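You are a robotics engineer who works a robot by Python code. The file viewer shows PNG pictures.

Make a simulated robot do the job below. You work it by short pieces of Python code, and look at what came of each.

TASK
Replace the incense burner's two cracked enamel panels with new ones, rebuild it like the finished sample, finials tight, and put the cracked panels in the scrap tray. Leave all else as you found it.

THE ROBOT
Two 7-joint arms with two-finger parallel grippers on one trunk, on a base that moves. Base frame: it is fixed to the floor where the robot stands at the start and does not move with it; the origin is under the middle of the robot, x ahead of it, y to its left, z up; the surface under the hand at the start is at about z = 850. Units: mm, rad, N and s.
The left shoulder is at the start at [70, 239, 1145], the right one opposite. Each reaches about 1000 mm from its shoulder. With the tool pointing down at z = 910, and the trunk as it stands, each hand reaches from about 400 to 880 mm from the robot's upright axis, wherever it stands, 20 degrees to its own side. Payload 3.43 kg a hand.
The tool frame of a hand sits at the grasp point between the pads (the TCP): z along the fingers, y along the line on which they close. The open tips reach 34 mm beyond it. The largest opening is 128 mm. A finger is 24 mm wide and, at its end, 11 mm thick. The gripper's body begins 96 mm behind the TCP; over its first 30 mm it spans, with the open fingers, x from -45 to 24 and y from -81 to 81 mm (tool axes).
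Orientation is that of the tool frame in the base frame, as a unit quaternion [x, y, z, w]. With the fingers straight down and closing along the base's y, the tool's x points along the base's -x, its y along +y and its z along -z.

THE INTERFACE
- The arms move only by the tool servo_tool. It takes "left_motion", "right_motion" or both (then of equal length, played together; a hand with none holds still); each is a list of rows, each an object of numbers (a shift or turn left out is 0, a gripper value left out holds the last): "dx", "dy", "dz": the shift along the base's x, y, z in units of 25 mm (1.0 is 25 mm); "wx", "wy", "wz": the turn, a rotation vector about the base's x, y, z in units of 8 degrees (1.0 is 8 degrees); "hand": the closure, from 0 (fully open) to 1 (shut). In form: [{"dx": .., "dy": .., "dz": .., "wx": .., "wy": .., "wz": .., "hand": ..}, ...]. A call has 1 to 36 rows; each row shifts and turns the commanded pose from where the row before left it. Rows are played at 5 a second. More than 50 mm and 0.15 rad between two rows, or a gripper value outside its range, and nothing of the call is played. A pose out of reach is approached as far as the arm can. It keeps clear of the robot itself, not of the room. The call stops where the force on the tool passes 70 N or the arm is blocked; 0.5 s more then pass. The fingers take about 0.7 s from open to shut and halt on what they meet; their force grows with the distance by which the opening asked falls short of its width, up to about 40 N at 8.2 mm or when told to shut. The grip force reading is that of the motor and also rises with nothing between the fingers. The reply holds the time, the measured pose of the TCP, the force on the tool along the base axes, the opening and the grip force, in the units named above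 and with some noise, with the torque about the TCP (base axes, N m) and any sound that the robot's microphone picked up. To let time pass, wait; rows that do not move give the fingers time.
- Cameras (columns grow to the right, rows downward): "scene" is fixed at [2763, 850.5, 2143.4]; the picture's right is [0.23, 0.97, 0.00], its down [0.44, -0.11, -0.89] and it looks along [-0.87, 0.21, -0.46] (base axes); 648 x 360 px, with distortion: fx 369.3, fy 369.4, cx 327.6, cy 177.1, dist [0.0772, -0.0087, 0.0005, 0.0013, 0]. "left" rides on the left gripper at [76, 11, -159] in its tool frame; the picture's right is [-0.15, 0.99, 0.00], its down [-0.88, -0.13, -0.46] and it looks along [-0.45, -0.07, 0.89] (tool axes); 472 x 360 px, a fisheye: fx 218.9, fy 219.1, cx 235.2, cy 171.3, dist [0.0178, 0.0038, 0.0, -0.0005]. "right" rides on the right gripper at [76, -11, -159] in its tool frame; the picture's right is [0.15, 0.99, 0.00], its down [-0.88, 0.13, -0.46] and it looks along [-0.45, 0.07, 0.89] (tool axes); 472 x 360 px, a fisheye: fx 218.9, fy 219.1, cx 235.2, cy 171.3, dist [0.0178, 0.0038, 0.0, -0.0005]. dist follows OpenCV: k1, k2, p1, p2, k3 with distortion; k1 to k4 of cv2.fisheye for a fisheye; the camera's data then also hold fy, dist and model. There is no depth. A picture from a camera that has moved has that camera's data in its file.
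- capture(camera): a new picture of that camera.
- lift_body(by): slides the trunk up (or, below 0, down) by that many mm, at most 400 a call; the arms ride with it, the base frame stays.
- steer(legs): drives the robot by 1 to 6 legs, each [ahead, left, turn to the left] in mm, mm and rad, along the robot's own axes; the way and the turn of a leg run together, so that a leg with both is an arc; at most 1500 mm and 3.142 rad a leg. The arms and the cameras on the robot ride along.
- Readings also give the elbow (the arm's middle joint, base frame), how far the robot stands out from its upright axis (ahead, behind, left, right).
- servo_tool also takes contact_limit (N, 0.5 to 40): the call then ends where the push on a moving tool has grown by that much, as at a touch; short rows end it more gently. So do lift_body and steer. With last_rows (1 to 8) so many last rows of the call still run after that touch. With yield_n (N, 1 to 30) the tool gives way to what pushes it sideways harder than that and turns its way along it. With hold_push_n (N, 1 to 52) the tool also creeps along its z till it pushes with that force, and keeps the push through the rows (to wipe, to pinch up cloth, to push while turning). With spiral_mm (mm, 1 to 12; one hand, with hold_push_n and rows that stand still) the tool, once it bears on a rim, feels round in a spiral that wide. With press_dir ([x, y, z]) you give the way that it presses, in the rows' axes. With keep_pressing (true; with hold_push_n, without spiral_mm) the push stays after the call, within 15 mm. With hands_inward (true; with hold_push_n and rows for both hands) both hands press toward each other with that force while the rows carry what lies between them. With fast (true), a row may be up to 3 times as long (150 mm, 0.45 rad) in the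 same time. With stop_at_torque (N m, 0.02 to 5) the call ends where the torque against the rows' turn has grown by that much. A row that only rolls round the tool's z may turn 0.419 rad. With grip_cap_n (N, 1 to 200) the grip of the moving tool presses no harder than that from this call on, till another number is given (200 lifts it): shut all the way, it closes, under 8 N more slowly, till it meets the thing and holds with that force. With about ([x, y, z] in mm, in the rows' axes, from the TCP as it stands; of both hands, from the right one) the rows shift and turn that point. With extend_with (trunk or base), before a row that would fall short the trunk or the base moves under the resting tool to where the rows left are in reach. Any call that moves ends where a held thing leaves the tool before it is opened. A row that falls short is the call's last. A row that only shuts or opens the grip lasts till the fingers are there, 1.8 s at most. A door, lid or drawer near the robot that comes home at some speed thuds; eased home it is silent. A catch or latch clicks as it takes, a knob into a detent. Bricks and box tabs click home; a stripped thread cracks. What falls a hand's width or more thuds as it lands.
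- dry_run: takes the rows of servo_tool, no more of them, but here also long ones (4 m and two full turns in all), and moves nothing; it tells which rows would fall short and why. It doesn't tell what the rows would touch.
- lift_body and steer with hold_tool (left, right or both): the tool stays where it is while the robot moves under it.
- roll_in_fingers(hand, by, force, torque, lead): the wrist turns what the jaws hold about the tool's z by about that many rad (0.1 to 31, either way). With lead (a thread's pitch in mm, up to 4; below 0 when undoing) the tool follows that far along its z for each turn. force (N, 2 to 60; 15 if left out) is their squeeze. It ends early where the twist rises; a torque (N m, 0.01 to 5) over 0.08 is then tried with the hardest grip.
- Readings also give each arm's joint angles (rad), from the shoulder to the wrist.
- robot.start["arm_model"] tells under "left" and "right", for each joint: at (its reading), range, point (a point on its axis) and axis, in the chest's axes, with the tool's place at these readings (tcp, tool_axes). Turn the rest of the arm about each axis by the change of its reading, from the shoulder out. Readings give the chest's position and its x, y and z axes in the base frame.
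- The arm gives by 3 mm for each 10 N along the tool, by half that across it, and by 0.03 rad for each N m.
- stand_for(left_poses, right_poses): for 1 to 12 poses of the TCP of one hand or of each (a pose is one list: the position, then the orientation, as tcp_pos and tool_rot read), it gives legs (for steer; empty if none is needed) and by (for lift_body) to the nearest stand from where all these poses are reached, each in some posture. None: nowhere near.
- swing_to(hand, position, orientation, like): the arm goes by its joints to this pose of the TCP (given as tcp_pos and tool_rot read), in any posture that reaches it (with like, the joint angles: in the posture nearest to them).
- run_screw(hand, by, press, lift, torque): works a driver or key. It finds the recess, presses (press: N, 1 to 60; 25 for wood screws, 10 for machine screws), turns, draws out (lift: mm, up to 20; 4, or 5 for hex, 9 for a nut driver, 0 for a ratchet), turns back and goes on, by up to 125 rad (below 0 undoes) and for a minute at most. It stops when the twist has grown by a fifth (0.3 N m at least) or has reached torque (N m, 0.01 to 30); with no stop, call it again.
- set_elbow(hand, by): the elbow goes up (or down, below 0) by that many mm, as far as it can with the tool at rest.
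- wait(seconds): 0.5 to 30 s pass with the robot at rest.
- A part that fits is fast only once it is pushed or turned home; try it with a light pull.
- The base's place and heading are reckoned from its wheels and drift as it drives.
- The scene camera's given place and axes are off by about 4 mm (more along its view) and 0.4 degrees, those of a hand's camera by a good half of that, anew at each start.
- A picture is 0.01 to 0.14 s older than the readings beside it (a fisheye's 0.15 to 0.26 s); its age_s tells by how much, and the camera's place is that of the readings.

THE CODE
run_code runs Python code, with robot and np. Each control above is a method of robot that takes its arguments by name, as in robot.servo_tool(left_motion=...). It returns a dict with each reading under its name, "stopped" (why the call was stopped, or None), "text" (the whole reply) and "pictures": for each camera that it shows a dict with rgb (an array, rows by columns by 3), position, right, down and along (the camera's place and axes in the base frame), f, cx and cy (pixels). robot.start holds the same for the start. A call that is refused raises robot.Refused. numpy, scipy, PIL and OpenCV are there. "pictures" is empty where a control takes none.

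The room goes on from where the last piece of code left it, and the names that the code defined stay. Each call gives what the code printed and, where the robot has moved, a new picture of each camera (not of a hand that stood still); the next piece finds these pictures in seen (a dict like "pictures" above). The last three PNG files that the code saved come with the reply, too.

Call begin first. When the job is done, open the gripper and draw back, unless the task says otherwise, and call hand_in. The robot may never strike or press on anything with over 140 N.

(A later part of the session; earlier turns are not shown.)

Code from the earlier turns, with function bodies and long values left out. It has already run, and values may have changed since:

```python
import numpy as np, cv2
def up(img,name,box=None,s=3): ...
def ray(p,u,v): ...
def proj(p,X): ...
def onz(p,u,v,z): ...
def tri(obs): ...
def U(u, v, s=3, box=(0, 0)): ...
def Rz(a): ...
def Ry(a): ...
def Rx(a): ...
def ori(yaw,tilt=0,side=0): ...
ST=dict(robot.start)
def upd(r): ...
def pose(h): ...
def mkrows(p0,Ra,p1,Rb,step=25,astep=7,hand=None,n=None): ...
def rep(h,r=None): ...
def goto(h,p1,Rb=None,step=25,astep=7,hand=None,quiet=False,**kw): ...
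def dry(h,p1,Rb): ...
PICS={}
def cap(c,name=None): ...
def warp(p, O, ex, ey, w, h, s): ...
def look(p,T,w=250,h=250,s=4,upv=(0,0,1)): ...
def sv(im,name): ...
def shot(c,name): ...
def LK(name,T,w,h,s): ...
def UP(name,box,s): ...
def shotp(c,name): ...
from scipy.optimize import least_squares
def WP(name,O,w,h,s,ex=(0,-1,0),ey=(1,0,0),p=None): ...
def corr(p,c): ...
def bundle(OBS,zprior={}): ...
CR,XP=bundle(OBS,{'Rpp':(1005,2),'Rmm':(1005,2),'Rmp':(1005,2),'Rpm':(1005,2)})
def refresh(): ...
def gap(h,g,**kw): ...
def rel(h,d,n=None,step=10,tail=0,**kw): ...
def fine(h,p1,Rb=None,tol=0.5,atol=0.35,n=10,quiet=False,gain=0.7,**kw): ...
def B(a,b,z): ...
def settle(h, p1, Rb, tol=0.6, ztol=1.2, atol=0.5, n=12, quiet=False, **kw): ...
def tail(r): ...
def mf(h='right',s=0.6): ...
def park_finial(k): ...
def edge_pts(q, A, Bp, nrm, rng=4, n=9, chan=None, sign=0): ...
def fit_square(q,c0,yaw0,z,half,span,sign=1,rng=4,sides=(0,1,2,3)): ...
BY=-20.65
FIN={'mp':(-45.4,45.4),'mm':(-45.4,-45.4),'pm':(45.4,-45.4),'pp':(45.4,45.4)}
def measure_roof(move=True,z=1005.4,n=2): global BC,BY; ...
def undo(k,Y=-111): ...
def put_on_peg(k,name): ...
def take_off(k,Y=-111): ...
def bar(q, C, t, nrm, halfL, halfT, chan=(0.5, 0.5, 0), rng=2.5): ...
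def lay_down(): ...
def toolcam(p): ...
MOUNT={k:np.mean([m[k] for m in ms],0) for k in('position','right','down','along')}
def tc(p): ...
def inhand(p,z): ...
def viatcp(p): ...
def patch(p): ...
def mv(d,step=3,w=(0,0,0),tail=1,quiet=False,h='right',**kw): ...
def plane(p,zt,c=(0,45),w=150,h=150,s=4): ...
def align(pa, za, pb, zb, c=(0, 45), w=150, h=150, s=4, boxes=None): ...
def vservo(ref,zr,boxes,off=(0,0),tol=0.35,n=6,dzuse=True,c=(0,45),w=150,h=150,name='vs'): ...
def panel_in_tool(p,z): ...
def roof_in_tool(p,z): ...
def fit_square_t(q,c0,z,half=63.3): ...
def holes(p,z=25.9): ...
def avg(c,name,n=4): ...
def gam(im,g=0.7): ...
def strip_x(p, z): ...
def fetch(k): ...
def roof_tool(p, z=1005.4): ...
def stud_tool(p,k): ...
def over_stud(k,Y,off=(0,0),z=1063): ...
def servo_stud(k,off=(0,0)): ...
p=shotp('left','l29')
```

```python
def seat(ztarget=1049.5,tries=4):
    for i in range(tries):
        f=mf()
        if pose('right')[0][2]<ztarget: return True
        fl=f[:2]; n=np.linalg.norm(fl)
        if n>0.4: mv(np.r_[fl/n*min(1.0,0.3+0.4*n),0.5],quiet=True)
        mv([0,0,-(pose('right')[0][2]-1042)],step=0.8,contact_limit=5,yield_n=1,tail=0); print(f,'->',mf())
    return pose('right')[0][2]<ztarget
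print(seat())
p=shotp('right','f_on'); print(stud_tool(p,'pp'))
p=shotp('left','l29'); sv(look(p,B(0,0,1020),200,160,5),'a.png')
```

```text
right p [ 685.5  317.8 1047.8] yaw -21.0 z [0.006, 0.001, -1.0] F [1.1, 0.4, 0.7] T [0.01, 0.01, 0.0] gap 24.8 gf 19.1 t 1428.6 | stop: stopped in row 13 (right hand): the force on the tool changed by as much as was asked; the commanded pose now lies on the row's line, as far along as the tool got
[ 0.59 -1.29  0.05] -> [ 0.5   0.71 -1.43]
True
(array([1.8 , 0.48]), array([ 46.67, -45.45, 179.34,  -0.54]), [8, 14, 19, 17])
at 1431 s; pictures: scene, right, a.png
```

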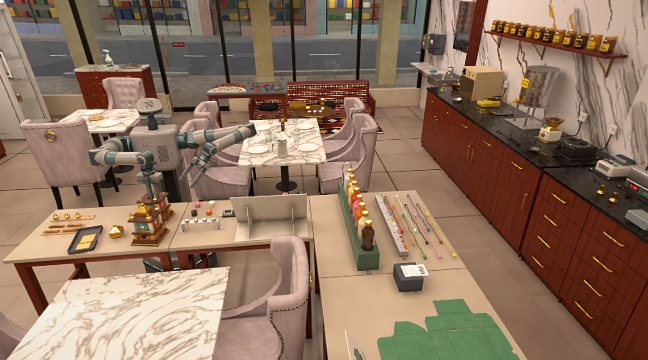

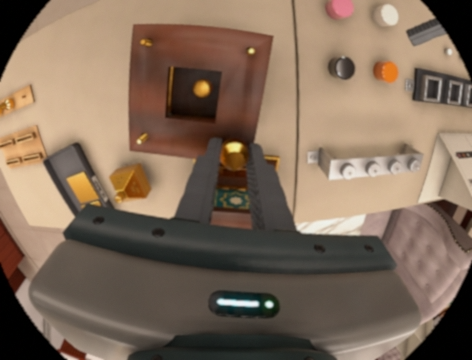

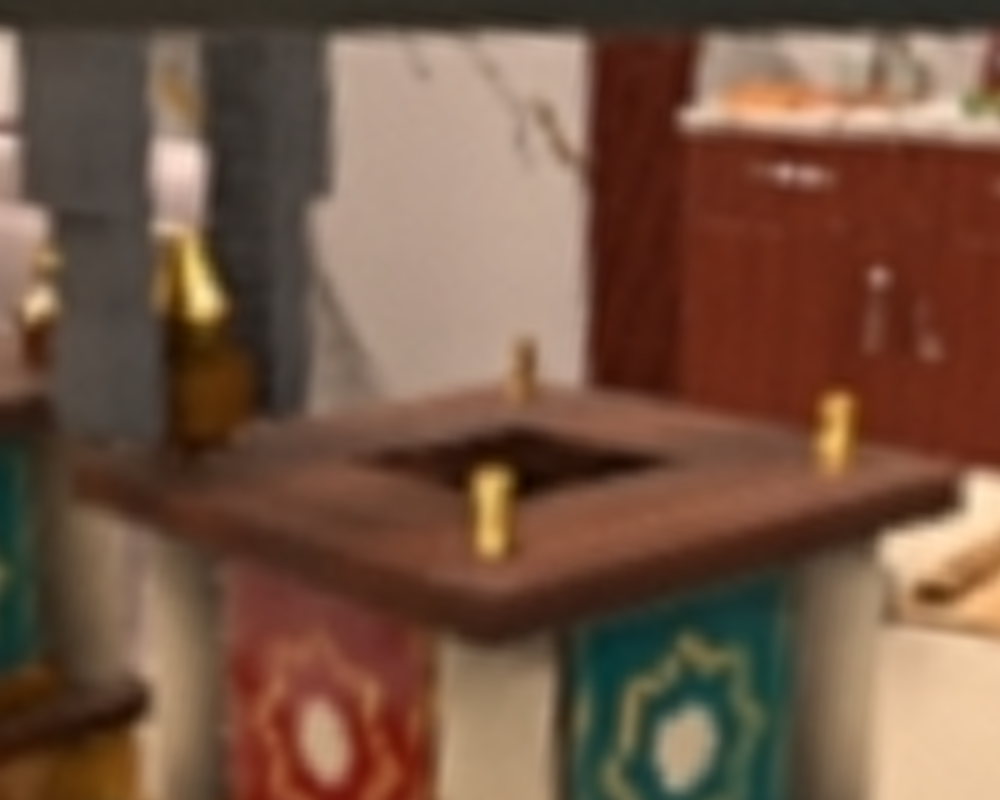

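```python
gap('right',40)
mv(pose('right')[1]@[1.5,0.3,0])
pl0=avg('left','l30',3)
r=upd(robot.roll_in_fingers(hand='right',by=12.6,force=15,lead=1.2)); tail(r); rep('right')
gap('right',44)
p0,_=pose('right'); goto('right',B(*FIN['pp'],p0[2]),ori(-100),astep=8,quiet=True); goto('right',B(*FIN['pp'],p0[2]),ori(-21),astep=8)
pl=avg('left','l31',3)
sv(gam(np.hstack([look(x,B(*FIN['pp'],1025),60,70,8) for x in (PICS['l16'],pl0,pl)])),'a.png')
```

```text
right p [ 685.2  316.4 1047.4] yaw -21.0 z [0.006, 0.001, -1.0] F [-0.3, 0.3, -0.8] T [-0.02, 0.0, 0.02] gap 39.7 gf 0.1 t 1431.9 | stop: None
right p [ 683.5  317.9 1046.9] yaw -21.0 z [0.006, 0.001, -1.0] F [0.4, 0.0, -0.1] T [0.01, 0.0, 0.01] gap 39.7 gf 0.2 t 1432.6 | stop: None
fingers rolled: 12.601
strokes: 5
right p [ 684.   319.6 1045.2] yaw 157.3 z [0.007, -0.004, -1.0] F [0.5, 0.2, 0.5] T [-0.03, -0.02, -0.03] gap 39.0 gf 0.1 t 1474.7 | stop: None
right p [ 684.   318.2 1045.4] yaw 157.3 z [0.005, -0.003, -1.0] F [-0.6, -0.4, 0.4] T [0.0, -0.01, 0.03] gap 44.2 gf 0.1 t 1475.7 | stop: None
right p [ 683.3  318.3 1046.7] yaw -20.7 z [-0.009, -0.006, -1.0] F [1.3, 0.8, -0.5] T [0.0, 0.0, -0.03] gap 44.2 gf 0.0 t 1481.5 | stop: None
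at 1483 s; pictures: scene, right, a.png
```

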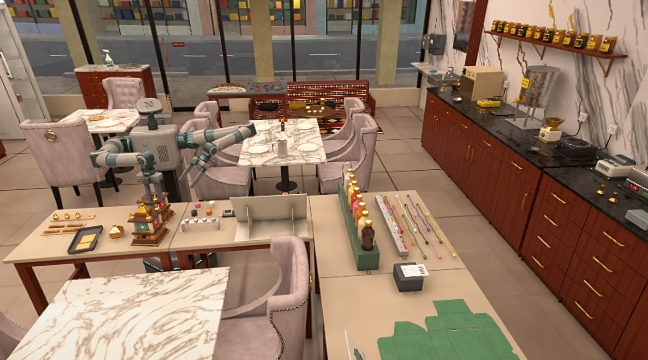

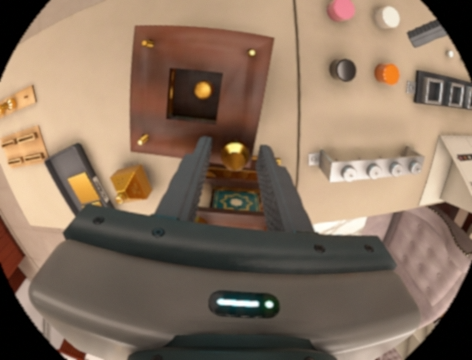

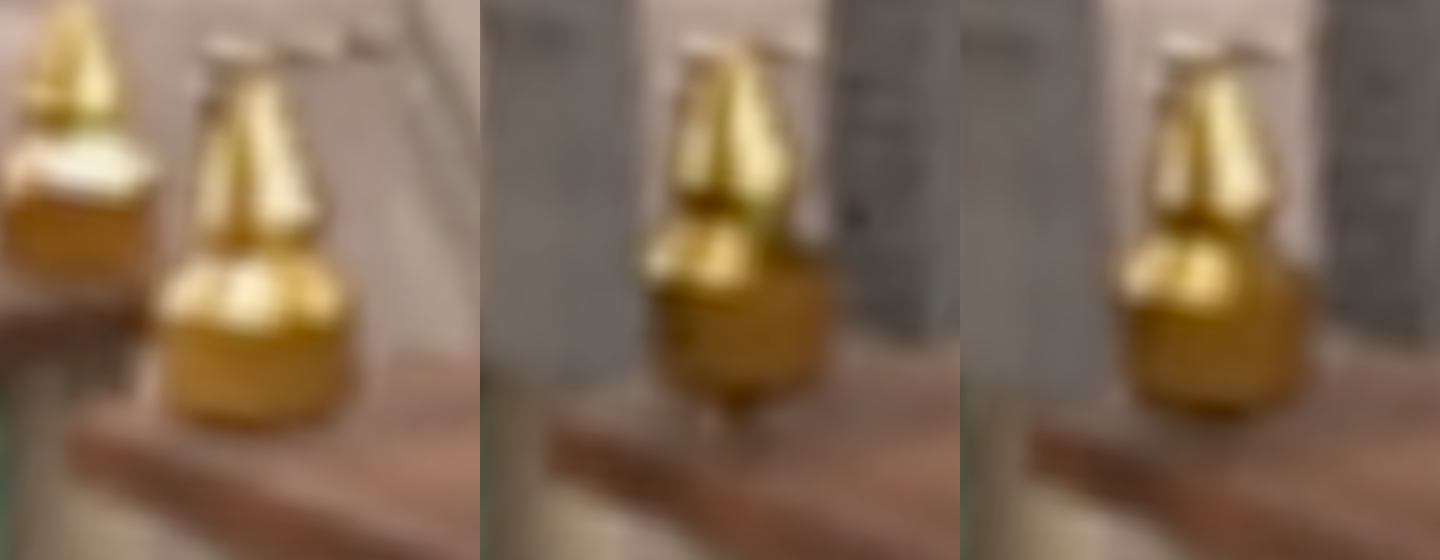

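```python
mv([0,0,-1.5]); servo_stud('pp')
r=upd(robot.roll_in_fingers(hand='right',by=15,force=15,lead=1.2)); tail(r); rep('right'); print(ST['right_joint angles'])
pl=avg('left','l32',3)
sv(gam(np.hstack([look(x,B(*FIN['pp'],1025),60,70,8) for x in (PICS['l16'],PICS['l31'],pl)])),'a.png')
```

```text
right p [ 685.2  317.6 1043.9] yaw -20.9 z [-0.007, -0.007, -1.0] F [-0.3, -0.8, -0.3] T [0.05, 0.02, 0.0] gap 44.2 gf 0.2 t 1484.0 | stop: None
stud [0.39 1.43] [ 45.43 -44.33 179.55   0.8 ] [6, 14, 19, 19] [685.2, 317.5, 1044.0]
stud [-0.62  0.25] [ 44.4  -45.54 179.52   0.69] [6, 14, 19, 18] [683.0, 318.7, 1044.3]
stud [-0.64  0.26] [ 44.37 -45.53 179.51   0.51] [6, 14, 19, 18] [683.0, 318.7, 1044.3]
stud [ 1.11 -0.  ] [ 46.13 -45.77 179.53  -0.26] [6, 14, 19, 18] [685.0, 317.8, 1045.0]
stud [-0.1   0.67] [ 44.93 -45.09 179.53   0.3 ] [6, 14, 19, 18] [683.6, 317.1, 1044.4]
stud [-0.08  0.36] [ 44.93 -45.42 179.51   0.3 ] [6, 14, 19, 18] [683.8, 317.5, 1044.3]
fingers rolled: 14.399
strokes: 8
right p [ 684.7  318.2 1041.1] yaw 170.6 z [-0.006, 0.0, -1.0] F [-0.7, 0.7, -0.1] T [0.01, 0.0, 0.03] gap 39.5 gf 0.0 t 1559.3 | stop: None
[1.782, 0.009, -1.559, 1.061, -1.391, 1.686, 1.222]
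at 1561 s; pictures: scene, right, a.png
```

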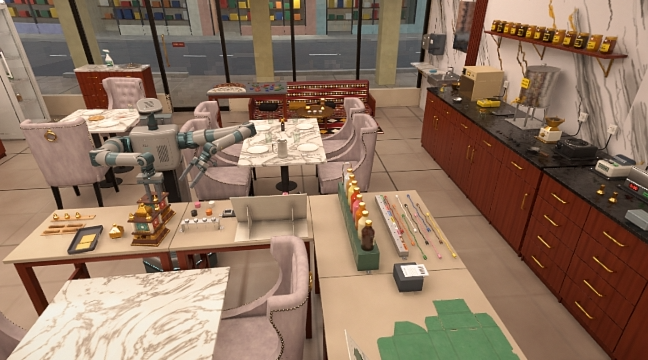

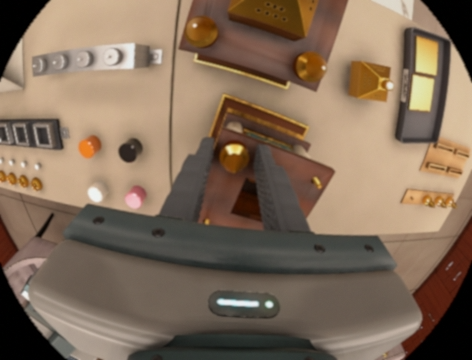

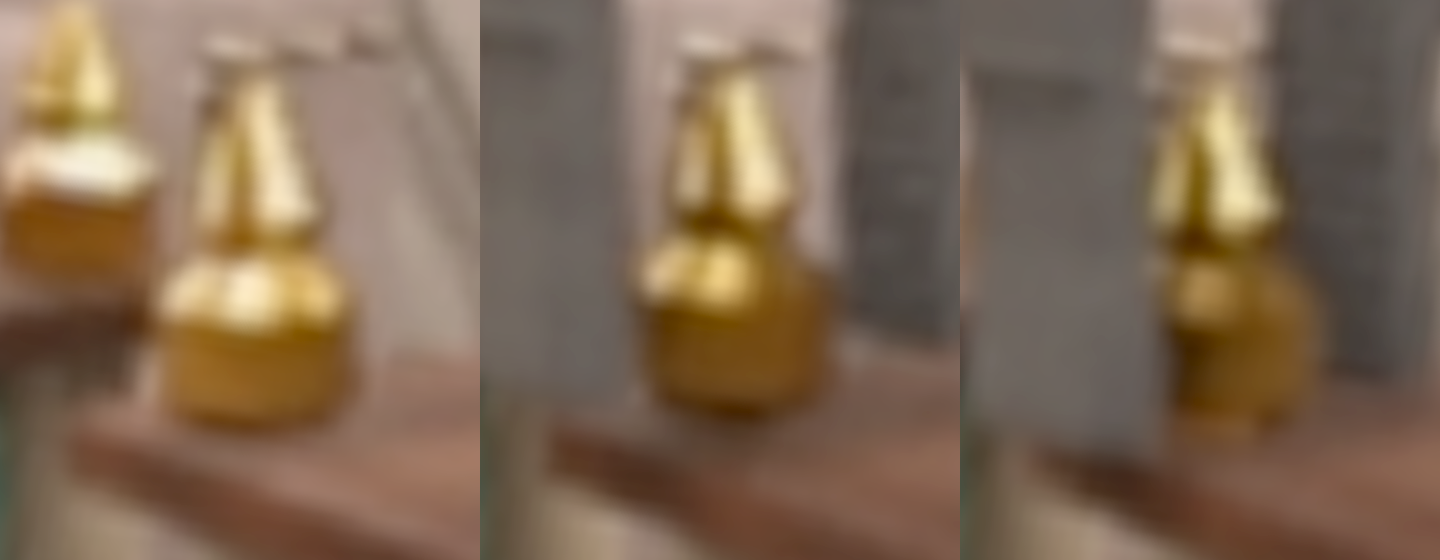

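```python
def tq(n=8):
    T=[];F=[]
    for i in range(n):
        r=robot.capture(camera='scene'); T.append(r['right_wrist_torque']); F.append(r['right_contact_force'])
    return np.mean(T,0),np.mean(F,0)
def back_to(k,Y,z=1043):
    gap('right',44)
    j7=ST['right_joint angles'][6]; R=pose('right')[1]; y=np.degrees(np.arctan2(-R[1,0],-R[0,0]))
    if y>80 or (y>0 and j7>0): y-=360
    n=int(np.ceil(abs(Y-y)/100))
    for i in range(n): goto('right',B(*FIN[k],z+1.5),ori(y+(Y-y)*(i+1)/n),astep=8,quiet=True)
    goto('right',B(*FIN[k],z),ori(Y),quiet=True)
back_to('pp',-21); servo_stud('pp')
upd(robot.servo_tool(right_motion=[{'hand':1.0},{},{},{}],grip_cap_n=200,yield_n=1.5)); rep('right'); T0,_=tq(); print(T0)
for i in range(24):
    r=upd(robot.servo_tool(right_motion=[{'wz':-5/8},{}],stop_at_torque=0.25)); T,F=tq(); print((i+1)*5,np.round(T[2],3),F,r['stopped'],[l for l in r['text'].split('\n') if 'sound' in l or 'heard' in l])
    if T[2]>0.2 or r['stopped']: break
```

```text
right p [ 684.9  318.6 1041. ] yaw 170.6 z [-0.008, -0.003, -1.0] F [-0.9, -0.8, -0.2] T [-0.04, 0.0, -0.01] gap 43.3 gf 0.0 t 1561.9 | stop: None
stud [-0.8   1.57] [ 44.17 -44.26 179.46   0.44] [6, 14, 19, 18] [682.3, 318.6, 1042.6]
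stud [0.23 0.82] [ 45.22 -44.99 179.48  -0.73] [6, 14, 19, 18] [682.9, 318.0, 1042.7]
stud [ 0.26 -0.19] [ 45.23 -46.01 179.47   0.05] [7, 14, 19, 18] [684.0, 318.0, 1042.7]
right p [ 683.6  317.9 1043.6] yaw -21.0 z [0.003, 0.004, -1.0] F [-0.4, -2.4, 0.1] T [0.03, -0.03, -0.02] gap 25.2 gf 40.0 t 1572.5 | stop: None
Traceback (most recent call last):
  File "code84", line 15, in <module>
    upd(robot.servo_tool(right_motion=[{'hand':1.0},{},{},{}],grip_cap_n=200,yield_n=1.5)); rep('right'); T0,_=tq(); print(T0)
                                                                                                               ~~^^
  File "code84", line 5, in tq
    r=robot.capture(camera='scene'); T.append(r['right_wrist_torque']); F.append(r['right_contact_force'])
                                              ~^^^^^^^^^^^^^^^^^^^^^^
KeyError: 'right_wrist_torque'
at 1573 s; pictures: scene, right
```

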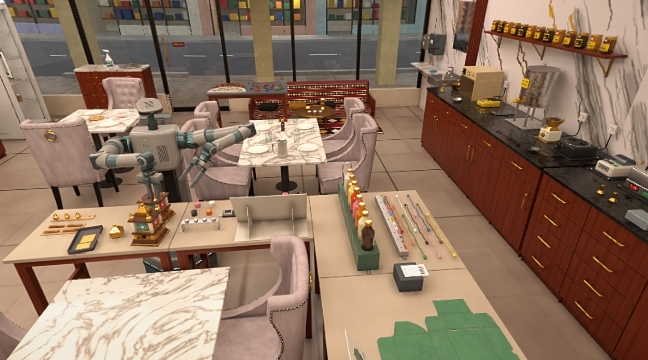

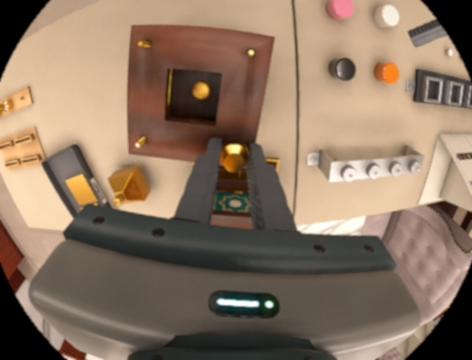

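```python
def snd(r): return [l for l in r['text'].split('\n') if any(w in l for w in ('sound','heard','crack','click','thud'))]
def tq(n=5):
    T=[];F=[]
    for i in range(n):
        r=upd(robot.wait(seconds=0.5)); T.append(r['right_wrist_torque']); F.append(r['right_mean force'])
    return np.mean(T,0),np.mean(F,0)
T0,_=tq(); print(T0)
for i in range(24):
    r=upd(robot.servo_tool(right_motion=[{'wz':-5/8},{}],stop_at_torque=0.25)); T,F=tq(); print((i+1)*5,np.round(T[2],3),F,r['stopped'],snd(r))
    if T[2]>0.2 or r['stopped']: break
rep('right')
```

```text
[ 0.06 -0.04  0.01]
5 -0.11 [-2.1  -1.08  0.05] stopped in row 2 (right hand): the torque grew by the amount asked; the commanded pose is now the measured one []
right p [ 684.4  318.  1042.2] yaw -21.9 z [0.0, 0.0, -1.0] F [-1.9, -1.4, 0.7] T [-0.02, 0.02, -0.07] gap 25.2 gf 39.7 t 1578.4 | stop: None
at 1578 s; pictures: scene
```

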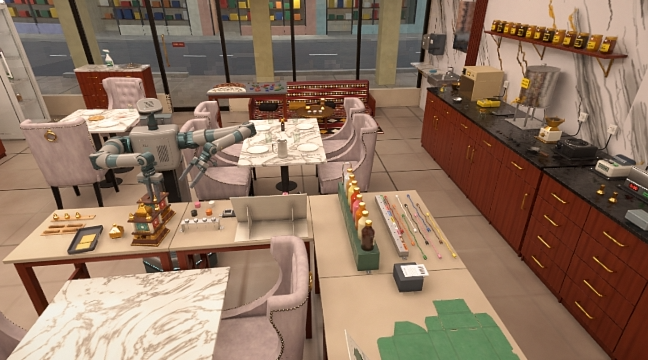

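```python
def world_roof(p):
    x,c0,cnt=roof_tool(p); R=p['R']; q=corr(p,CR); M=np.stack([q[k] for k in('right','down','along')],1)@np.stack([MOUNT[k] for k in('right','down','along')],1).T
    c=q['position']+M@(np.r_[x[:2],c0[2]+x[3]]-MOUNT['position']); e=M@Rz(x[2])[:,0]
    return c,round(np.degrees(np.arctan2(e[1],e[0])),2)
print(world_roof(PICS['f_vs']),world_roof(shotp('right','f_t')))
for i in range(14):
    r=upd(robot.servo_tool(right_motion=[{'wz':-0.4/8},{}])); T,F=tq(4); R=pose('right')[1]
    print(round((i+1)*0.4,1),'yaw %.2f'%np.degrees(np.arctan2(-R[1,0],-R[0,0])),np.round(T[2],3),F,snd(r))
    if T[2]>0.28: break
print(world_roof(shotp('right','f_t')))
```

```text
(array([ 626.05,  291.92, 1004.56]), np.float64(-20.49)) (array([ 626.19,  292.  , 1005.2 ]), np.float64(-20.25))
0.4 yaw -22.26 0.108 [-0.94 -1.61  0.01] []
0.8 yaw -22.60 0.092 [-3.22 -1.81  0.01] []
1.2 yaw -22.84 0.1 [-3.47 -2.02 -0.19] []
1.6 yaw -23.43 0.145 [-3.32 -2.    0.13] []
2.0 yaw -23.65 0.095 [-0.82 -1.89  0.08] []
2.4 yaw -24.01 0.108 [-2.62  0.93 -0.1 ] []
2.8 yaw -24.49 0.122 [-2.56  2.03  0.03] []
3.2 yaw -24.96 0.155 [-2.67  1.94  0.04] []
3.6 yaw -25.29 0.108 [-2.78  2.02  0.04] []
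4.0 yaw -25.88 0.105 [-1.2  -1.28  0.17] []
4.4 yaw -26.24 0.118 [-0.62 -1.92 -0.09] []
4.8 yaw -26.49 0.12 [-3.01 -1.79 -0.03] []
5.2 yaw -26.82 0.123 [-0.76 -1.77  0.05] []
5.6 yaw -27.18 0.098 [0.74 1.69 0.11] []
(array([ 625.57,  291.96, 1004.66]), np.float64(-20.43))
at 1615 s; pictures: scene, right
```

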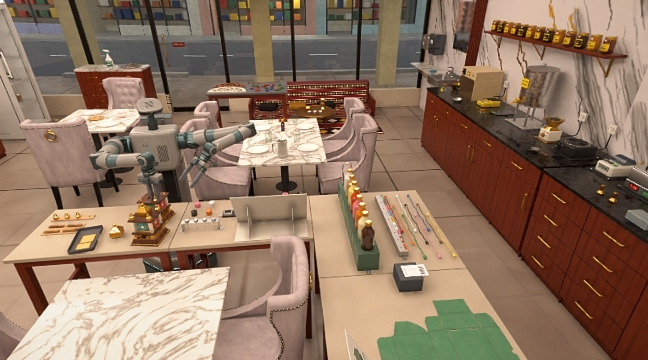

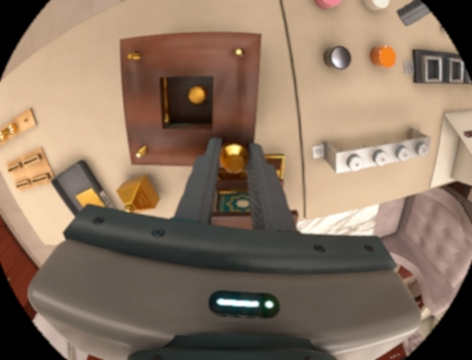

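```python
for i in range(20):
    r=upd(robot.servo_tool(right_motion=[{'wz':-1.0/8}]*5,stop_at_torque=0.4)); Tm=r['right_wrist_torque'][2]; T,F=tq(4); R=pose('right')[1]
    print('yaw %.1f'%np.degrees(np.arctan2(-R[1,0],-R[0,0])),Tm,np.round(T[2],3),F,r['stopped'],snd(r))
    if T[2]>0.25 or r['stopped']: break
print(world_roof(shotp('right','f_t')))
```

```text
yaw -32.6 0.13 0.12 [-1.62  2.67  0.09] None []
yaw -37.6 0.19 0.118 [1.75 5.26 0.11] None []
yaw -42.2 0.32 0.16 [1.81 4.63 0.41] None []
yaw -47.4 0.38 0.16 [-0.8   4.45 -0.04] None []
yaw -52.5 0.36 0.167 [ 2.42  4.47 -0.02] None []
yaw -57.4 0.39 0.205 [0.97 2.12 0.43] None []
yaw -62.2 0.37 0.178 [2.17 4.35 0.16] None []
yaw -67.3 0.43 0.185 [2.1  4.33 0.05] None []
yaw -72.4 0.45 0.173 [2.45 4.16 0.38] None []
yaw -77.2 0.42 0.16 [0.93 2.29 0.09] None []
yaw -81.6 0.52 0.435 [3.01 4.35 0.21] None []
(array([ 627.63,  291.98, 1004.64]), np.float64(-20.41))
at 1659 s; pictures: scene, right
```

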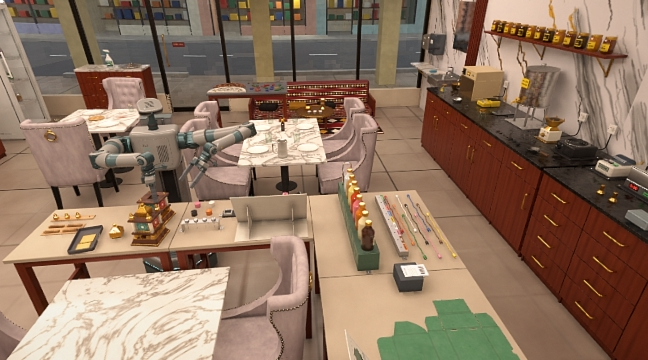

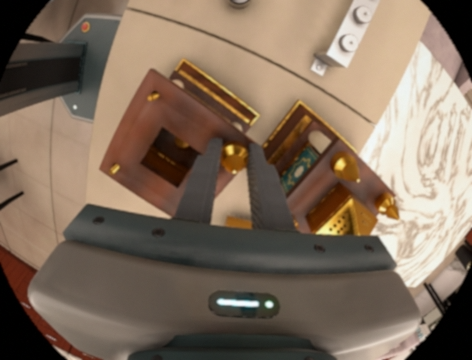

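```python
r=gap('right',44); print(snd(r))
mv([0,0,60],step=8)
goto('right',B(55,0,1105),ori(BY),quiet=True)
measure_roof()
p=fetch('mm')
sv(gam(np.hstack([plane(PICS[n],38,(-3,0),50,40,7) for n in ('r7','f_open_pp','f_open_mm')])),'a.png')
```

```text
right p [ 685.1  318.5 1041.9] yaw -81.6 z [-0.0, 0.003, -1.0] F [0.8, 0.8, -0.2] T [-0.01, 0.01, 0.01] gap 43.8 gf 0.0 t 1660.6 | stop: None
[]
right p [ 682.   316.2 1103. ] yaw -82.5 z [0.001, 0.002, -1.0] F [0.1, -0.7, -0.3] T [0.02, -0.03, 0.01] gap 43.8 gf 0.0 t 1662.7 | stop: None
roof [624.91, 291.13, -20.61, 63.45] [4, 9, 9, 9] 0.06
roof [625.02, 291.32, -20.51, 63.33] [6, 9, 9, 9] 0.06
right p [ 491.7 -224.9  893.6] yaw -7.0 z [0.002, 0.004, -1.0] F [-0.2, 0.2, -0.2] T [-0.03, -0.01, -0.02] gap 43.8 gf 0.0 t 1680.5 | stop: None
at 1681 s; pictures: scene, right, a.png
```

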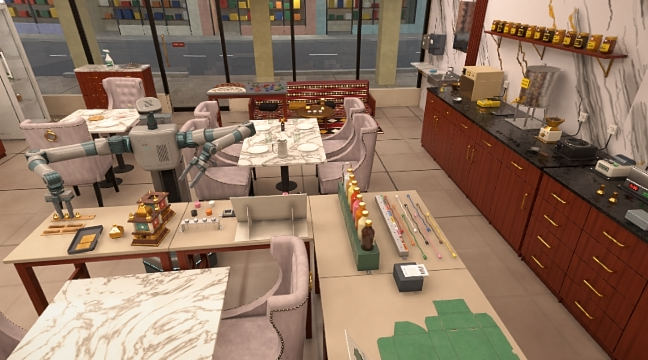

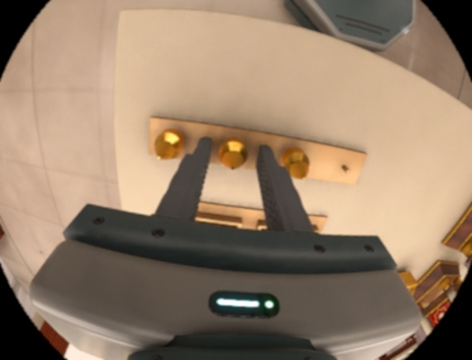

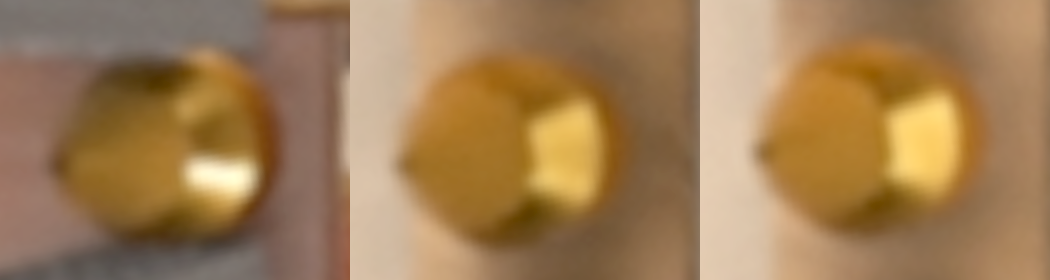

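```python
mv(pose('right')[1]@[2.0,-1.2,0.7])
ok=over_stud('mm',-111,off=(0.7,0))
sv(gam(np.hstack([plane(PICS[n],38,(-3,0),50,40,7) for n in ('r7','f_in_pp','f_in_mm','f_vs')])),'b.png')
if ok:
    mv([0,0,-20],step=1,contact_limit=4,yield_n=1,tail=0); print(seat())
p=shotp('right','f_on'); print(stud_tool(p,'mm'))
p=avg('left','l33',2); sv(look(p,B(0,0,1020),200,160,5),'a.png')
```

```text
right p [ 489.7 -226.3  893.3] yaw -7.0 z [0.004, 0.004, -1.0] F [0.3, 1.3, -0.2] T [0.01, 0.0, 0.0] gap 43.8 gf 0.1 t 1681.7 | stop: None
right p [ 489.6 -225.9  893.3] yaw -7.5 z [0.002, 0.002, -1.0] F [0.7, 0.0, -0.2] T [0.03, -0.02, 0.03] gap 24.8 gf 19.3 t 1683.5 | stop: None
right p [ 489.9 -226.8  911.8] yaw -7.5 z [0.002, 0.002, -1.0] F [-0.7, 0.3, -0.9] T [-0.04, 0.01, 0.0] gap 24.8 gf 19.1 t 1686.5 | stop: None
[ 0.06 -0.13 -0.49]
right p [ 567.8  267.  1065. ] yaw -110.8 z [-0.004, 0.002, -1.0] F [0.5, -0.1, -0.1] T [0.03, 0.0, -0.04] gap 24.8 gf 19.3 t 1699.1 | stop: None
stud [-1.63 -0.95] [44.04 44.19 89.67 -0.07] [9, 8, 15, 17] [567.8, 267.0, 1064.9]
stud [ 0.86 -0.11] [46.63 44.91 89.53 -1.35] [7, 7, 15, 16] [565.6, 264.4, 1065.0]
right p [ 564.1  266.4 1047.9] yaw -110.8 z [-0.004, 0.002, -1.0] F [0.0, 0.9, 0.2] T [0.02, 0.0, -0.01] gap 24.8 gf 19.4 t 1705.2 | stop: stopped in row 19 (right hand): the force on the tool changed by as much as was asked; the commanded pose now lies on the row's line, as far along as the tool got
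True
(array([0.06, 0.15]), array([45.82, 45.18, 89.54, -0.91]), [6, 10, 12, 16])
at 1708 s; pictures: scene, right, b.png, a.png
```

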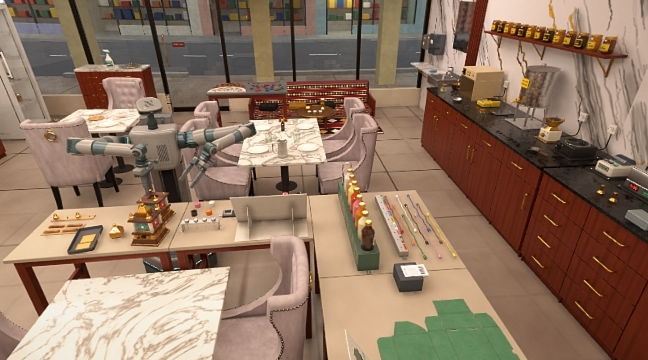

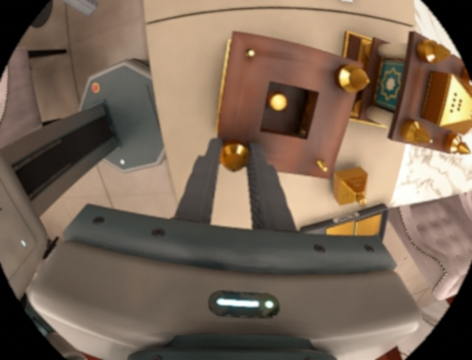

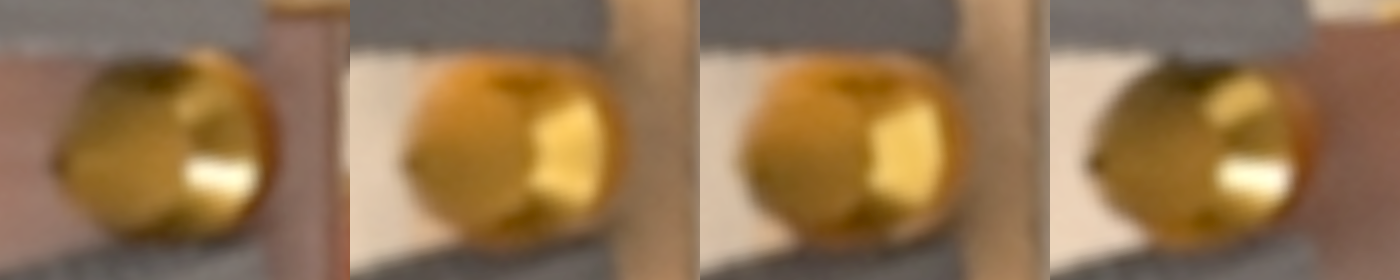

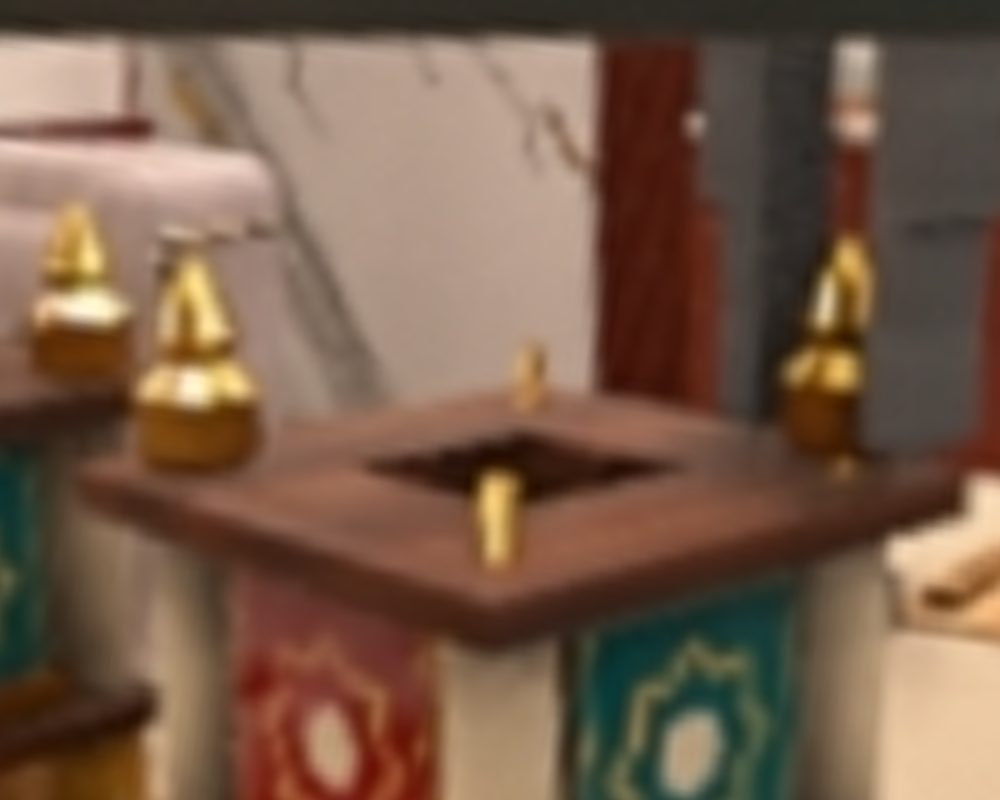

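```python
def roll_on(k,Y):
    gap('right',40)
    r=upd(robot.roll_in_fingers(hand='right',by=12.6,force=15,lead=1.2)); tail(r); rep('right')
    if r['stopped']: return False
    back_to(k,Y,1045); servo_stud(k)
    r=upd(robot.roll_in_fingers(hand='right',by=11.5,force=15,lead=1.2)); tail(r); rep('right')
    return True
def finish(k,Y,maxdeg=150):
    back_to(k,Y,1043); servo_stud(k)
    upd(robot.servo_tool(right_motion=[{'hand':1.0},{},{},{}],grip_cap_n=200,yield_n=1.5)); rep('right')
    a=0; Tm=0; out=[]
    while a<maxdeg:
        st=2.0 if Tm<0.07 else 1.0
        r=upd(robot.servo_tool(right_motion=[{'wz':-st/8}]*5,stop_at_torque=0.5)); a+=5*st; Tm=r['right_wrist_torque'][2]; T,F=tq(2)
        out.append((a,Tm,round(float(T[2]),2),round(float(np.hypot(*F[:2])),1)))
        if snd(r): print(snd(r))
        if T[2]>0.3 or Tm>0.52 or r['stopped']: print(out,r['stopped']); return True
    print(out); return False
if roll_on('mm',-111): done=finish('mm',-111); print(done)
p=avg('left','l34',2); sv(look(p,B(0,0,1020),200,160,5),'a.png')
```

```text
right p [ 563.8  265.9 1048.1] yaw -110.8 z [-0.003, 0.001, -1.0] F [0.5, -0.2, 2.0] T [0.02, 0.02, -0.02] gap 39.9 gf 0.0 t 1708.5 | stop: None
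fingers rolled: 12.601
strokes: 6
right p [ 564.6  265.  1046. ] yaw -112.6 z [-0.009, -0.008, -1.0] F [0.3, -1.2, -0.4] T [0.0, -0.01, 0.01] gap 39.0 gf 0.0 t 1758.2 | stop: None
right p [ 564.6  265.3 1046. ] yaw -112.6 z [-0.009, -0.008, -1.0] F [0.5, -0.5, -0.2] T [0.02, 0.02, 0.02] gap 44.2 gf 0.0 t 1759.2 | stop: None
stud [ 0.5  -1.52] [46.35 43.43 89.43 -0.83] [6, 10, 14, 17] [567.6, 265.7, 1045.9]
stud [ 0.64 -0.66] [46.63 44.14 89.25  0.19] [7, 9, 17, 16] [565.9, 265.9, 1044.2]
stud [-0.62  0.51] [45.48 45.2  89.11  0.07] [7, 9, 16, 16] [564.1, 266.3, 1044.1]
stud [ 0.6  -0.13] [46.68 44.59 89.14 -1.04] [7, 9, 17, 15] [565.3, 266.1, 1045.5]
stud [ 0.45 -0.05] [46.53 44.67 89.14 -0.99] [6, 9, 17, 15] [565.2, 266.4, 1045.5]
fingers rolled: 11.502
strokes: 5
right p [ 565.9  266.7 1043.4] yaw -169.8 z [-0.02, -0.006, -1.0] F [0.1, -1.0, -0.3] T [0.0, 0.03, 0.0] gap 39.1 gf 0.1 t 1812.4 | stop: None
right p [ 565.   264.3 1044.8] yaw -169.8 z [-0.01, -0.005, -1.0] F [-0.1, 0.1, 0.5] T [-0.02, 0.01, -0.01] gap 43.9 gf 0.1 t 1813.4 | stop: None
stud [ 0.35 -1.12] [46.44 43.58 89.13  0.07] [6, 9, 17, 16] [565.8, 265.4, 1043.5]
stud [-0.32 -0.7 ] [45.83 43.94 89.05 -0.28] [7, 9, 17, 16] [566.0, 265.6, 1043.9]
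stud [0.46 0.24] [46.74 44.73 88.87  0.75] [6, 9, 17, 16] [565.4, 265.8, 1042.7]
stud [0.45 0.24] [46.72 44.76 88.89  0.9 ] [6, 9, 16, 16] [565.4, 265.9, 1042.6]
stud [ 0.09 -0.5 ] [46.27 44.11 89.01 -0.95] [7, 9, 18, 15] [564.6, 265.2, 1044.6]
stud [-0.14  0.59] [46.14 45.08 88.87 -0.3 ] [6, 9, 15, 16] [564.4, 265.9, 1043.8]
right p [ 564.   265.8 1045.1] yaw -111.3 z [0.003, -0.001, -1.0] F [0.2, -2.4, 0.1] T [0.08, 0.05, -0.04] gap 24.5 gf 39.7 t 1824.4 | stop: None
[(10.0, 0.14, 0.11, 1.0), (15.0, 0.14, 0.11, 2.9), (20.0, 0.21, 0.13, 2.9), (25.0, 0.19, 0.13, 3.9), (30.0, 0.21, 0.12, 4.0), (35.0, 0.18, 0.1, 2.1), (40.0, 0.21, 0.15, 4.0), (45.0, 0.2, 0.12, 3.2), (50.0, 0.25, 0.11, 3.3), (55.0, 0.25, 0.13, 3.3), (60.0, 0.23, 0.14, 1.6), (65.0, 0.24, 0.12, 1.8), (70.0, 0.25, 0.15, 3.6), (75.0, 0.28, 0.15, 3.6), (80.0, 0.28, 0.12, 3.4), (85.0, 0.28, 0.17, 3.7), (90.0, 0.31, 0.18, 4.8), (95.0, 0.33, 0.2, 4.5), (100.0, 0.28, 0.18, 5.0), (105.0, 0.31, 0.2, 4.1), (110.0, 0.33, 0.21, 3.5), (115.0, 0.39, 0.21, 4.1), (120.0, 0.35, 0.2, 2.2), (125.0, 0.37, 0.17, 4.0), (130.0, 0.35, 0.19, 4.5), (135.0, 0.36, 0.21, 3.5), (140.0, 0.39, 0.22, 4.6), (145.0, 0.46, 0.41, 3.6)] None
True
at 1893 s; pictures: scene, right, a.png
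```

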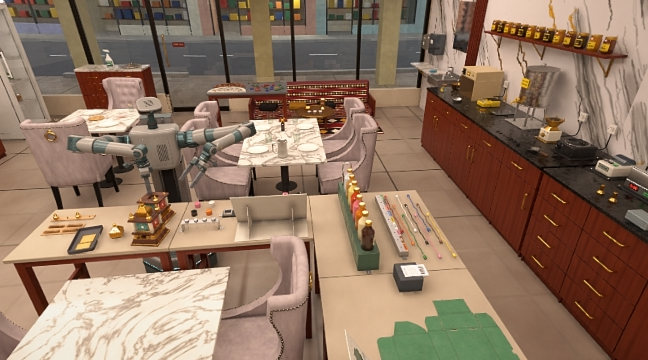

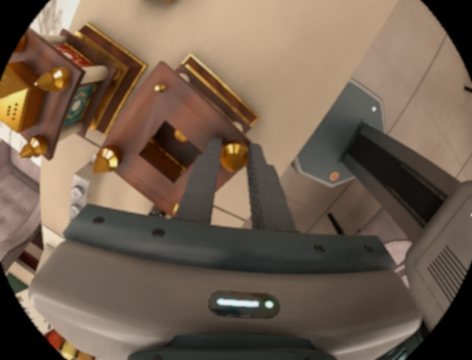

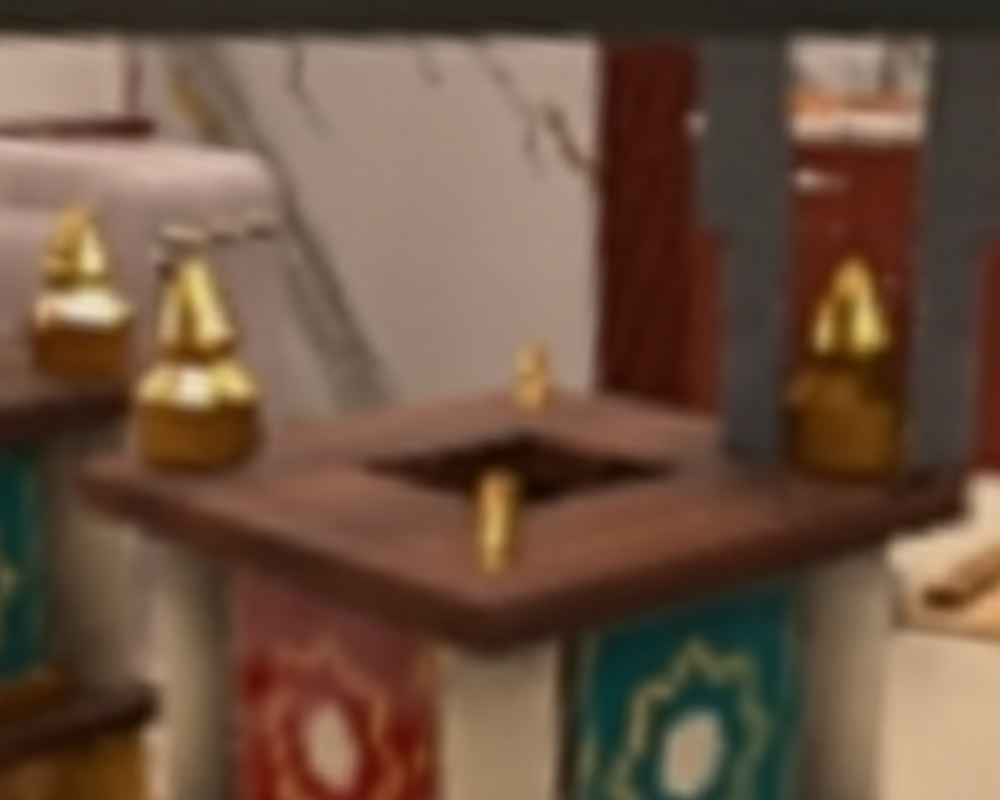

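```python
def roof_tool(p,z=1005.4):
    q=tc(p); t,R=p['tcp'],p['R']; c0=R.T@(B(0,0,z)-t); zt=c0[2]; e0=R.T@Rz(BY)[:,0]; a0=np.degrees(np.arctan2(e0[1],e0[0])); pts=[]
    img=p['rgb'].astype(float); cam=MOUNT['position']
    def col(X):
        u,v=proj(q,X)
        if not(2<u<469 and 2<v<215): return np.zeros(3)
        return img[int(round(v)),int(round(u))]
    for half,span,n in ((63.3,58,14),(23.9,20,5)):
      for k in range(4):
        Rk=Rz(a0+90*k); n_=Rk[:,0]; tt=Rk[:,1]; C=c0+half*n_; outside=(cam-C)@n_>0
        if half<30 and not outside: continue
        if half>30 and outside: C=C+[0,0,9.0]     # the lower edge is the outline
        for X,s in edge_pts(q,C-span*tt,C+span*tt,n_,4,n,None,1):
            ci,co=col(X-3*n_),col(X+3*n_)
            if half>30: ok=s>8 and ci[0]-ci[2]>18 and ci[0]<175 and co[0]>130 and co[0]-co[2]>25 and ci[0]>1.25*ci[1]
            else: ok=s>5 and co[0]-co[2]>18 and co[0]>1.25*co[1] and ci[0]<70 and ci[0]>ci[2]+3
            if ok: pts.append((k,half,X))
    def res(x):
        return np.array([((cam[:2]+(X[:2]-cam[:2])*(X[2]+x[3]-cam[2])/(X[2]-cam[2]))-x[:2])@Rz(x[2]+90*k)[:2,0]-h for k,h,X in pts]+[x[3]*0.25,(x[2]-a0)*0.3,(x[0]-c0[0])*0.05,(x[1]-c0[1])*0.05])
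    s=least_squares(res,[c0[0],c0[1],a0,0],loss='cauchy',f_scale=0.4)
    return s.x,c0,[sum(1 for k,h,_ in pts if k==j) for j in range(4)]
def servo_stud(k,off=(0,0),tol=0.65):
    for i in range(5):
        p=shotp('right','f_vs'); s,x,cnt=stud_tool(p,k); d=s-np.array(off)
        if np.linalg.norm(d)<tol or np.linalg.norm(d)>6 or i==4: break
        mv(p['R']@np.r_[d*0.8,0],quiet=True)
    print('stud',i,s,x,cnt,ST['right_tcp_pos']); return np.linalg.norm(d)<2
def leave(k):
    r=gap('right',44); mv([0,0,60],step=8,quiet=True)
    R=pose('right')[1]; y=np.degrees(np.arctan2(-R[1,0],-R[0,0]))
    if y>80 or (y>0 and ST['right_joint angles'][6]>0): y-=360
    if y<-150: goto('right',B(0,0,1108),ori((y+BY)/2),quiet=True)
    goto('right',B(55,0,1105),ori(BY),quiet=True); measure_roof()
leave('mm')
print(stud_tool(PICS['r7'],'mp'))
p=fetch('pm')
sv(gam(np.hstack([plane(PICS[n],38,(-3,0),50,40,7) for n in ('f_in_mm','f_open_pp','f_open_pm')])),'a.png')
```

```text
right p [ 565.2  266.8 1043.6] yaw 103.6 z [0.0, -0.003, -1.0] F [0.0, -0.5, -1.6] T [0.03, -0.02, -0.02] gap 43.6 gf 0.0 t 1894.3 | stop: None
roof [623.57, 293.77, -21.02, 63.23] [6, 9, 9, 9] 0.06
roof [624.65, 292.05, -20.92, 63.41] [8, 9, 9, 9] 0.07
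(array([0.48, 0.34]), array([-44.68,  45.98,  89.7 ,   0.14]), [3, 0, 6, 8])
right p [ 498.5 -165.8  894.5] yaw -7.1 z [0.002, -0.002, -1.0] F [-0.8, 0.0, 0.7] T [0.03, 0.02, 0.02] gap 43.6 gf 0.0 t 1919.6 | stop: None
at 1920 s; pictures: scene, right, a.png
```

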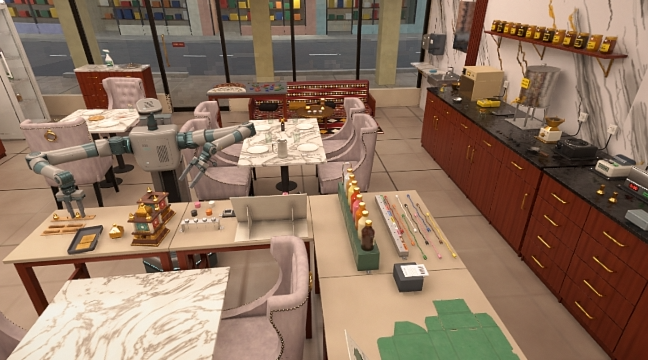

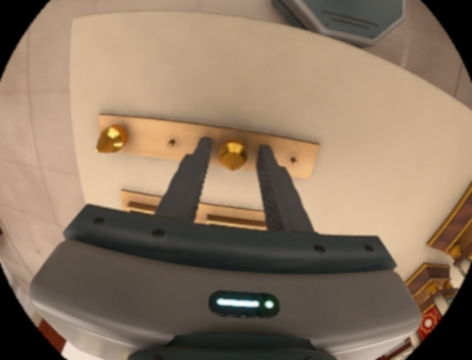

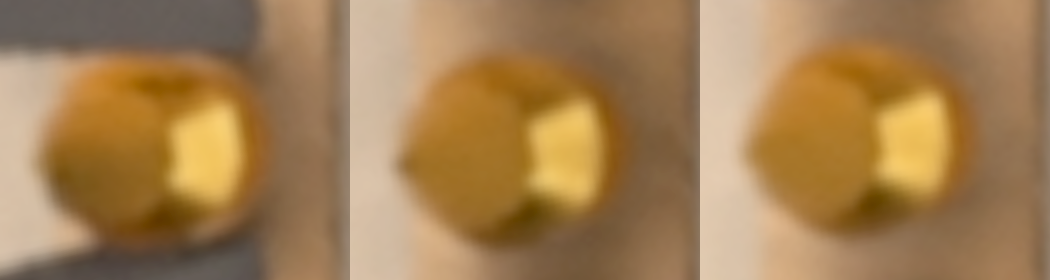

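```python
mv(pose('right')[1]@[0.5,-1.1,0.7])
ok=over_stud('pm',-21,off=(0.4,0))
if ok:
    mv([0,0,-21],step=1,contact_limit=4,yield_n=1,tail=0); ok=seat(); print(ok)
p=shotp('right','f_on'); print(stud_tool(p,'pm'))
p=avg('left','l35',2); sv(look(p,B(0,0,1020),200,160,5),'a.png')
```

```text
right p [ 498.1 -166.7  893.7] yaw -7.1 z [0.002, -0.002, -1.0] F [-0.1, 0.0, 0.1] T [-0.02, 0.0, 0.02] gap 43.6 gf 0.1 t 1920.8 | stop: None
right p [ 497.9 -166.8  893.4] yaw -7.1 z [-0.002, -0.002, -1.0] F [0.1, 0.1, -0.1] T [0.03, 0.03, 0.01] gap 25.0 gf 20.4 t 1922.8 | stop: None
right p [ 497.4 -166.6  912.9] yaw -7.1 z [-0.002, -0.002, -1.0] F [0.1, 0.1, -1.0] T [0.0, 0.02, 0.02] gap 25.0 gf 20.3 t 1925.9 | stop: None
[ 0.01 -0.16 -1.13]
right p [ 651.4  235.4 1060.8] yaw -20.9 z [-0.006, -0.001, -1.0] F [-0.4, 0.1, -1.5] T [-0.01, 0.02, 0.05] gap 25.0 gf 19.9 t 1936.7 | stop: None
stud 2 [ 0.78 -0.39] [  46.26   44.93 -180.1    -2.89] [1, 16, 19, 13] [650.3, 232.1, 1060.8]
right p [ 650.4  232.2 1046.9] yaw -20.9 z [-0.007, -0.003, -1.0] F [-1.3, -0.9, 0.9] T [-0.03, 0.02, 0.08] gap 24.9 gf 19.3 t 1943.7 | stop: stopped in row 18 (right hand): the force on the tool changed by as much as was asked; the commanded pose now lies on the row's line, as far along as the tool got
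True
(array([0.19, 0.11]), array([  45.67,   45.42, -180.1 ,   -2.25]), [3, 14, 19, 12])
at 1946 s; pictures: scene, right, a.png
```

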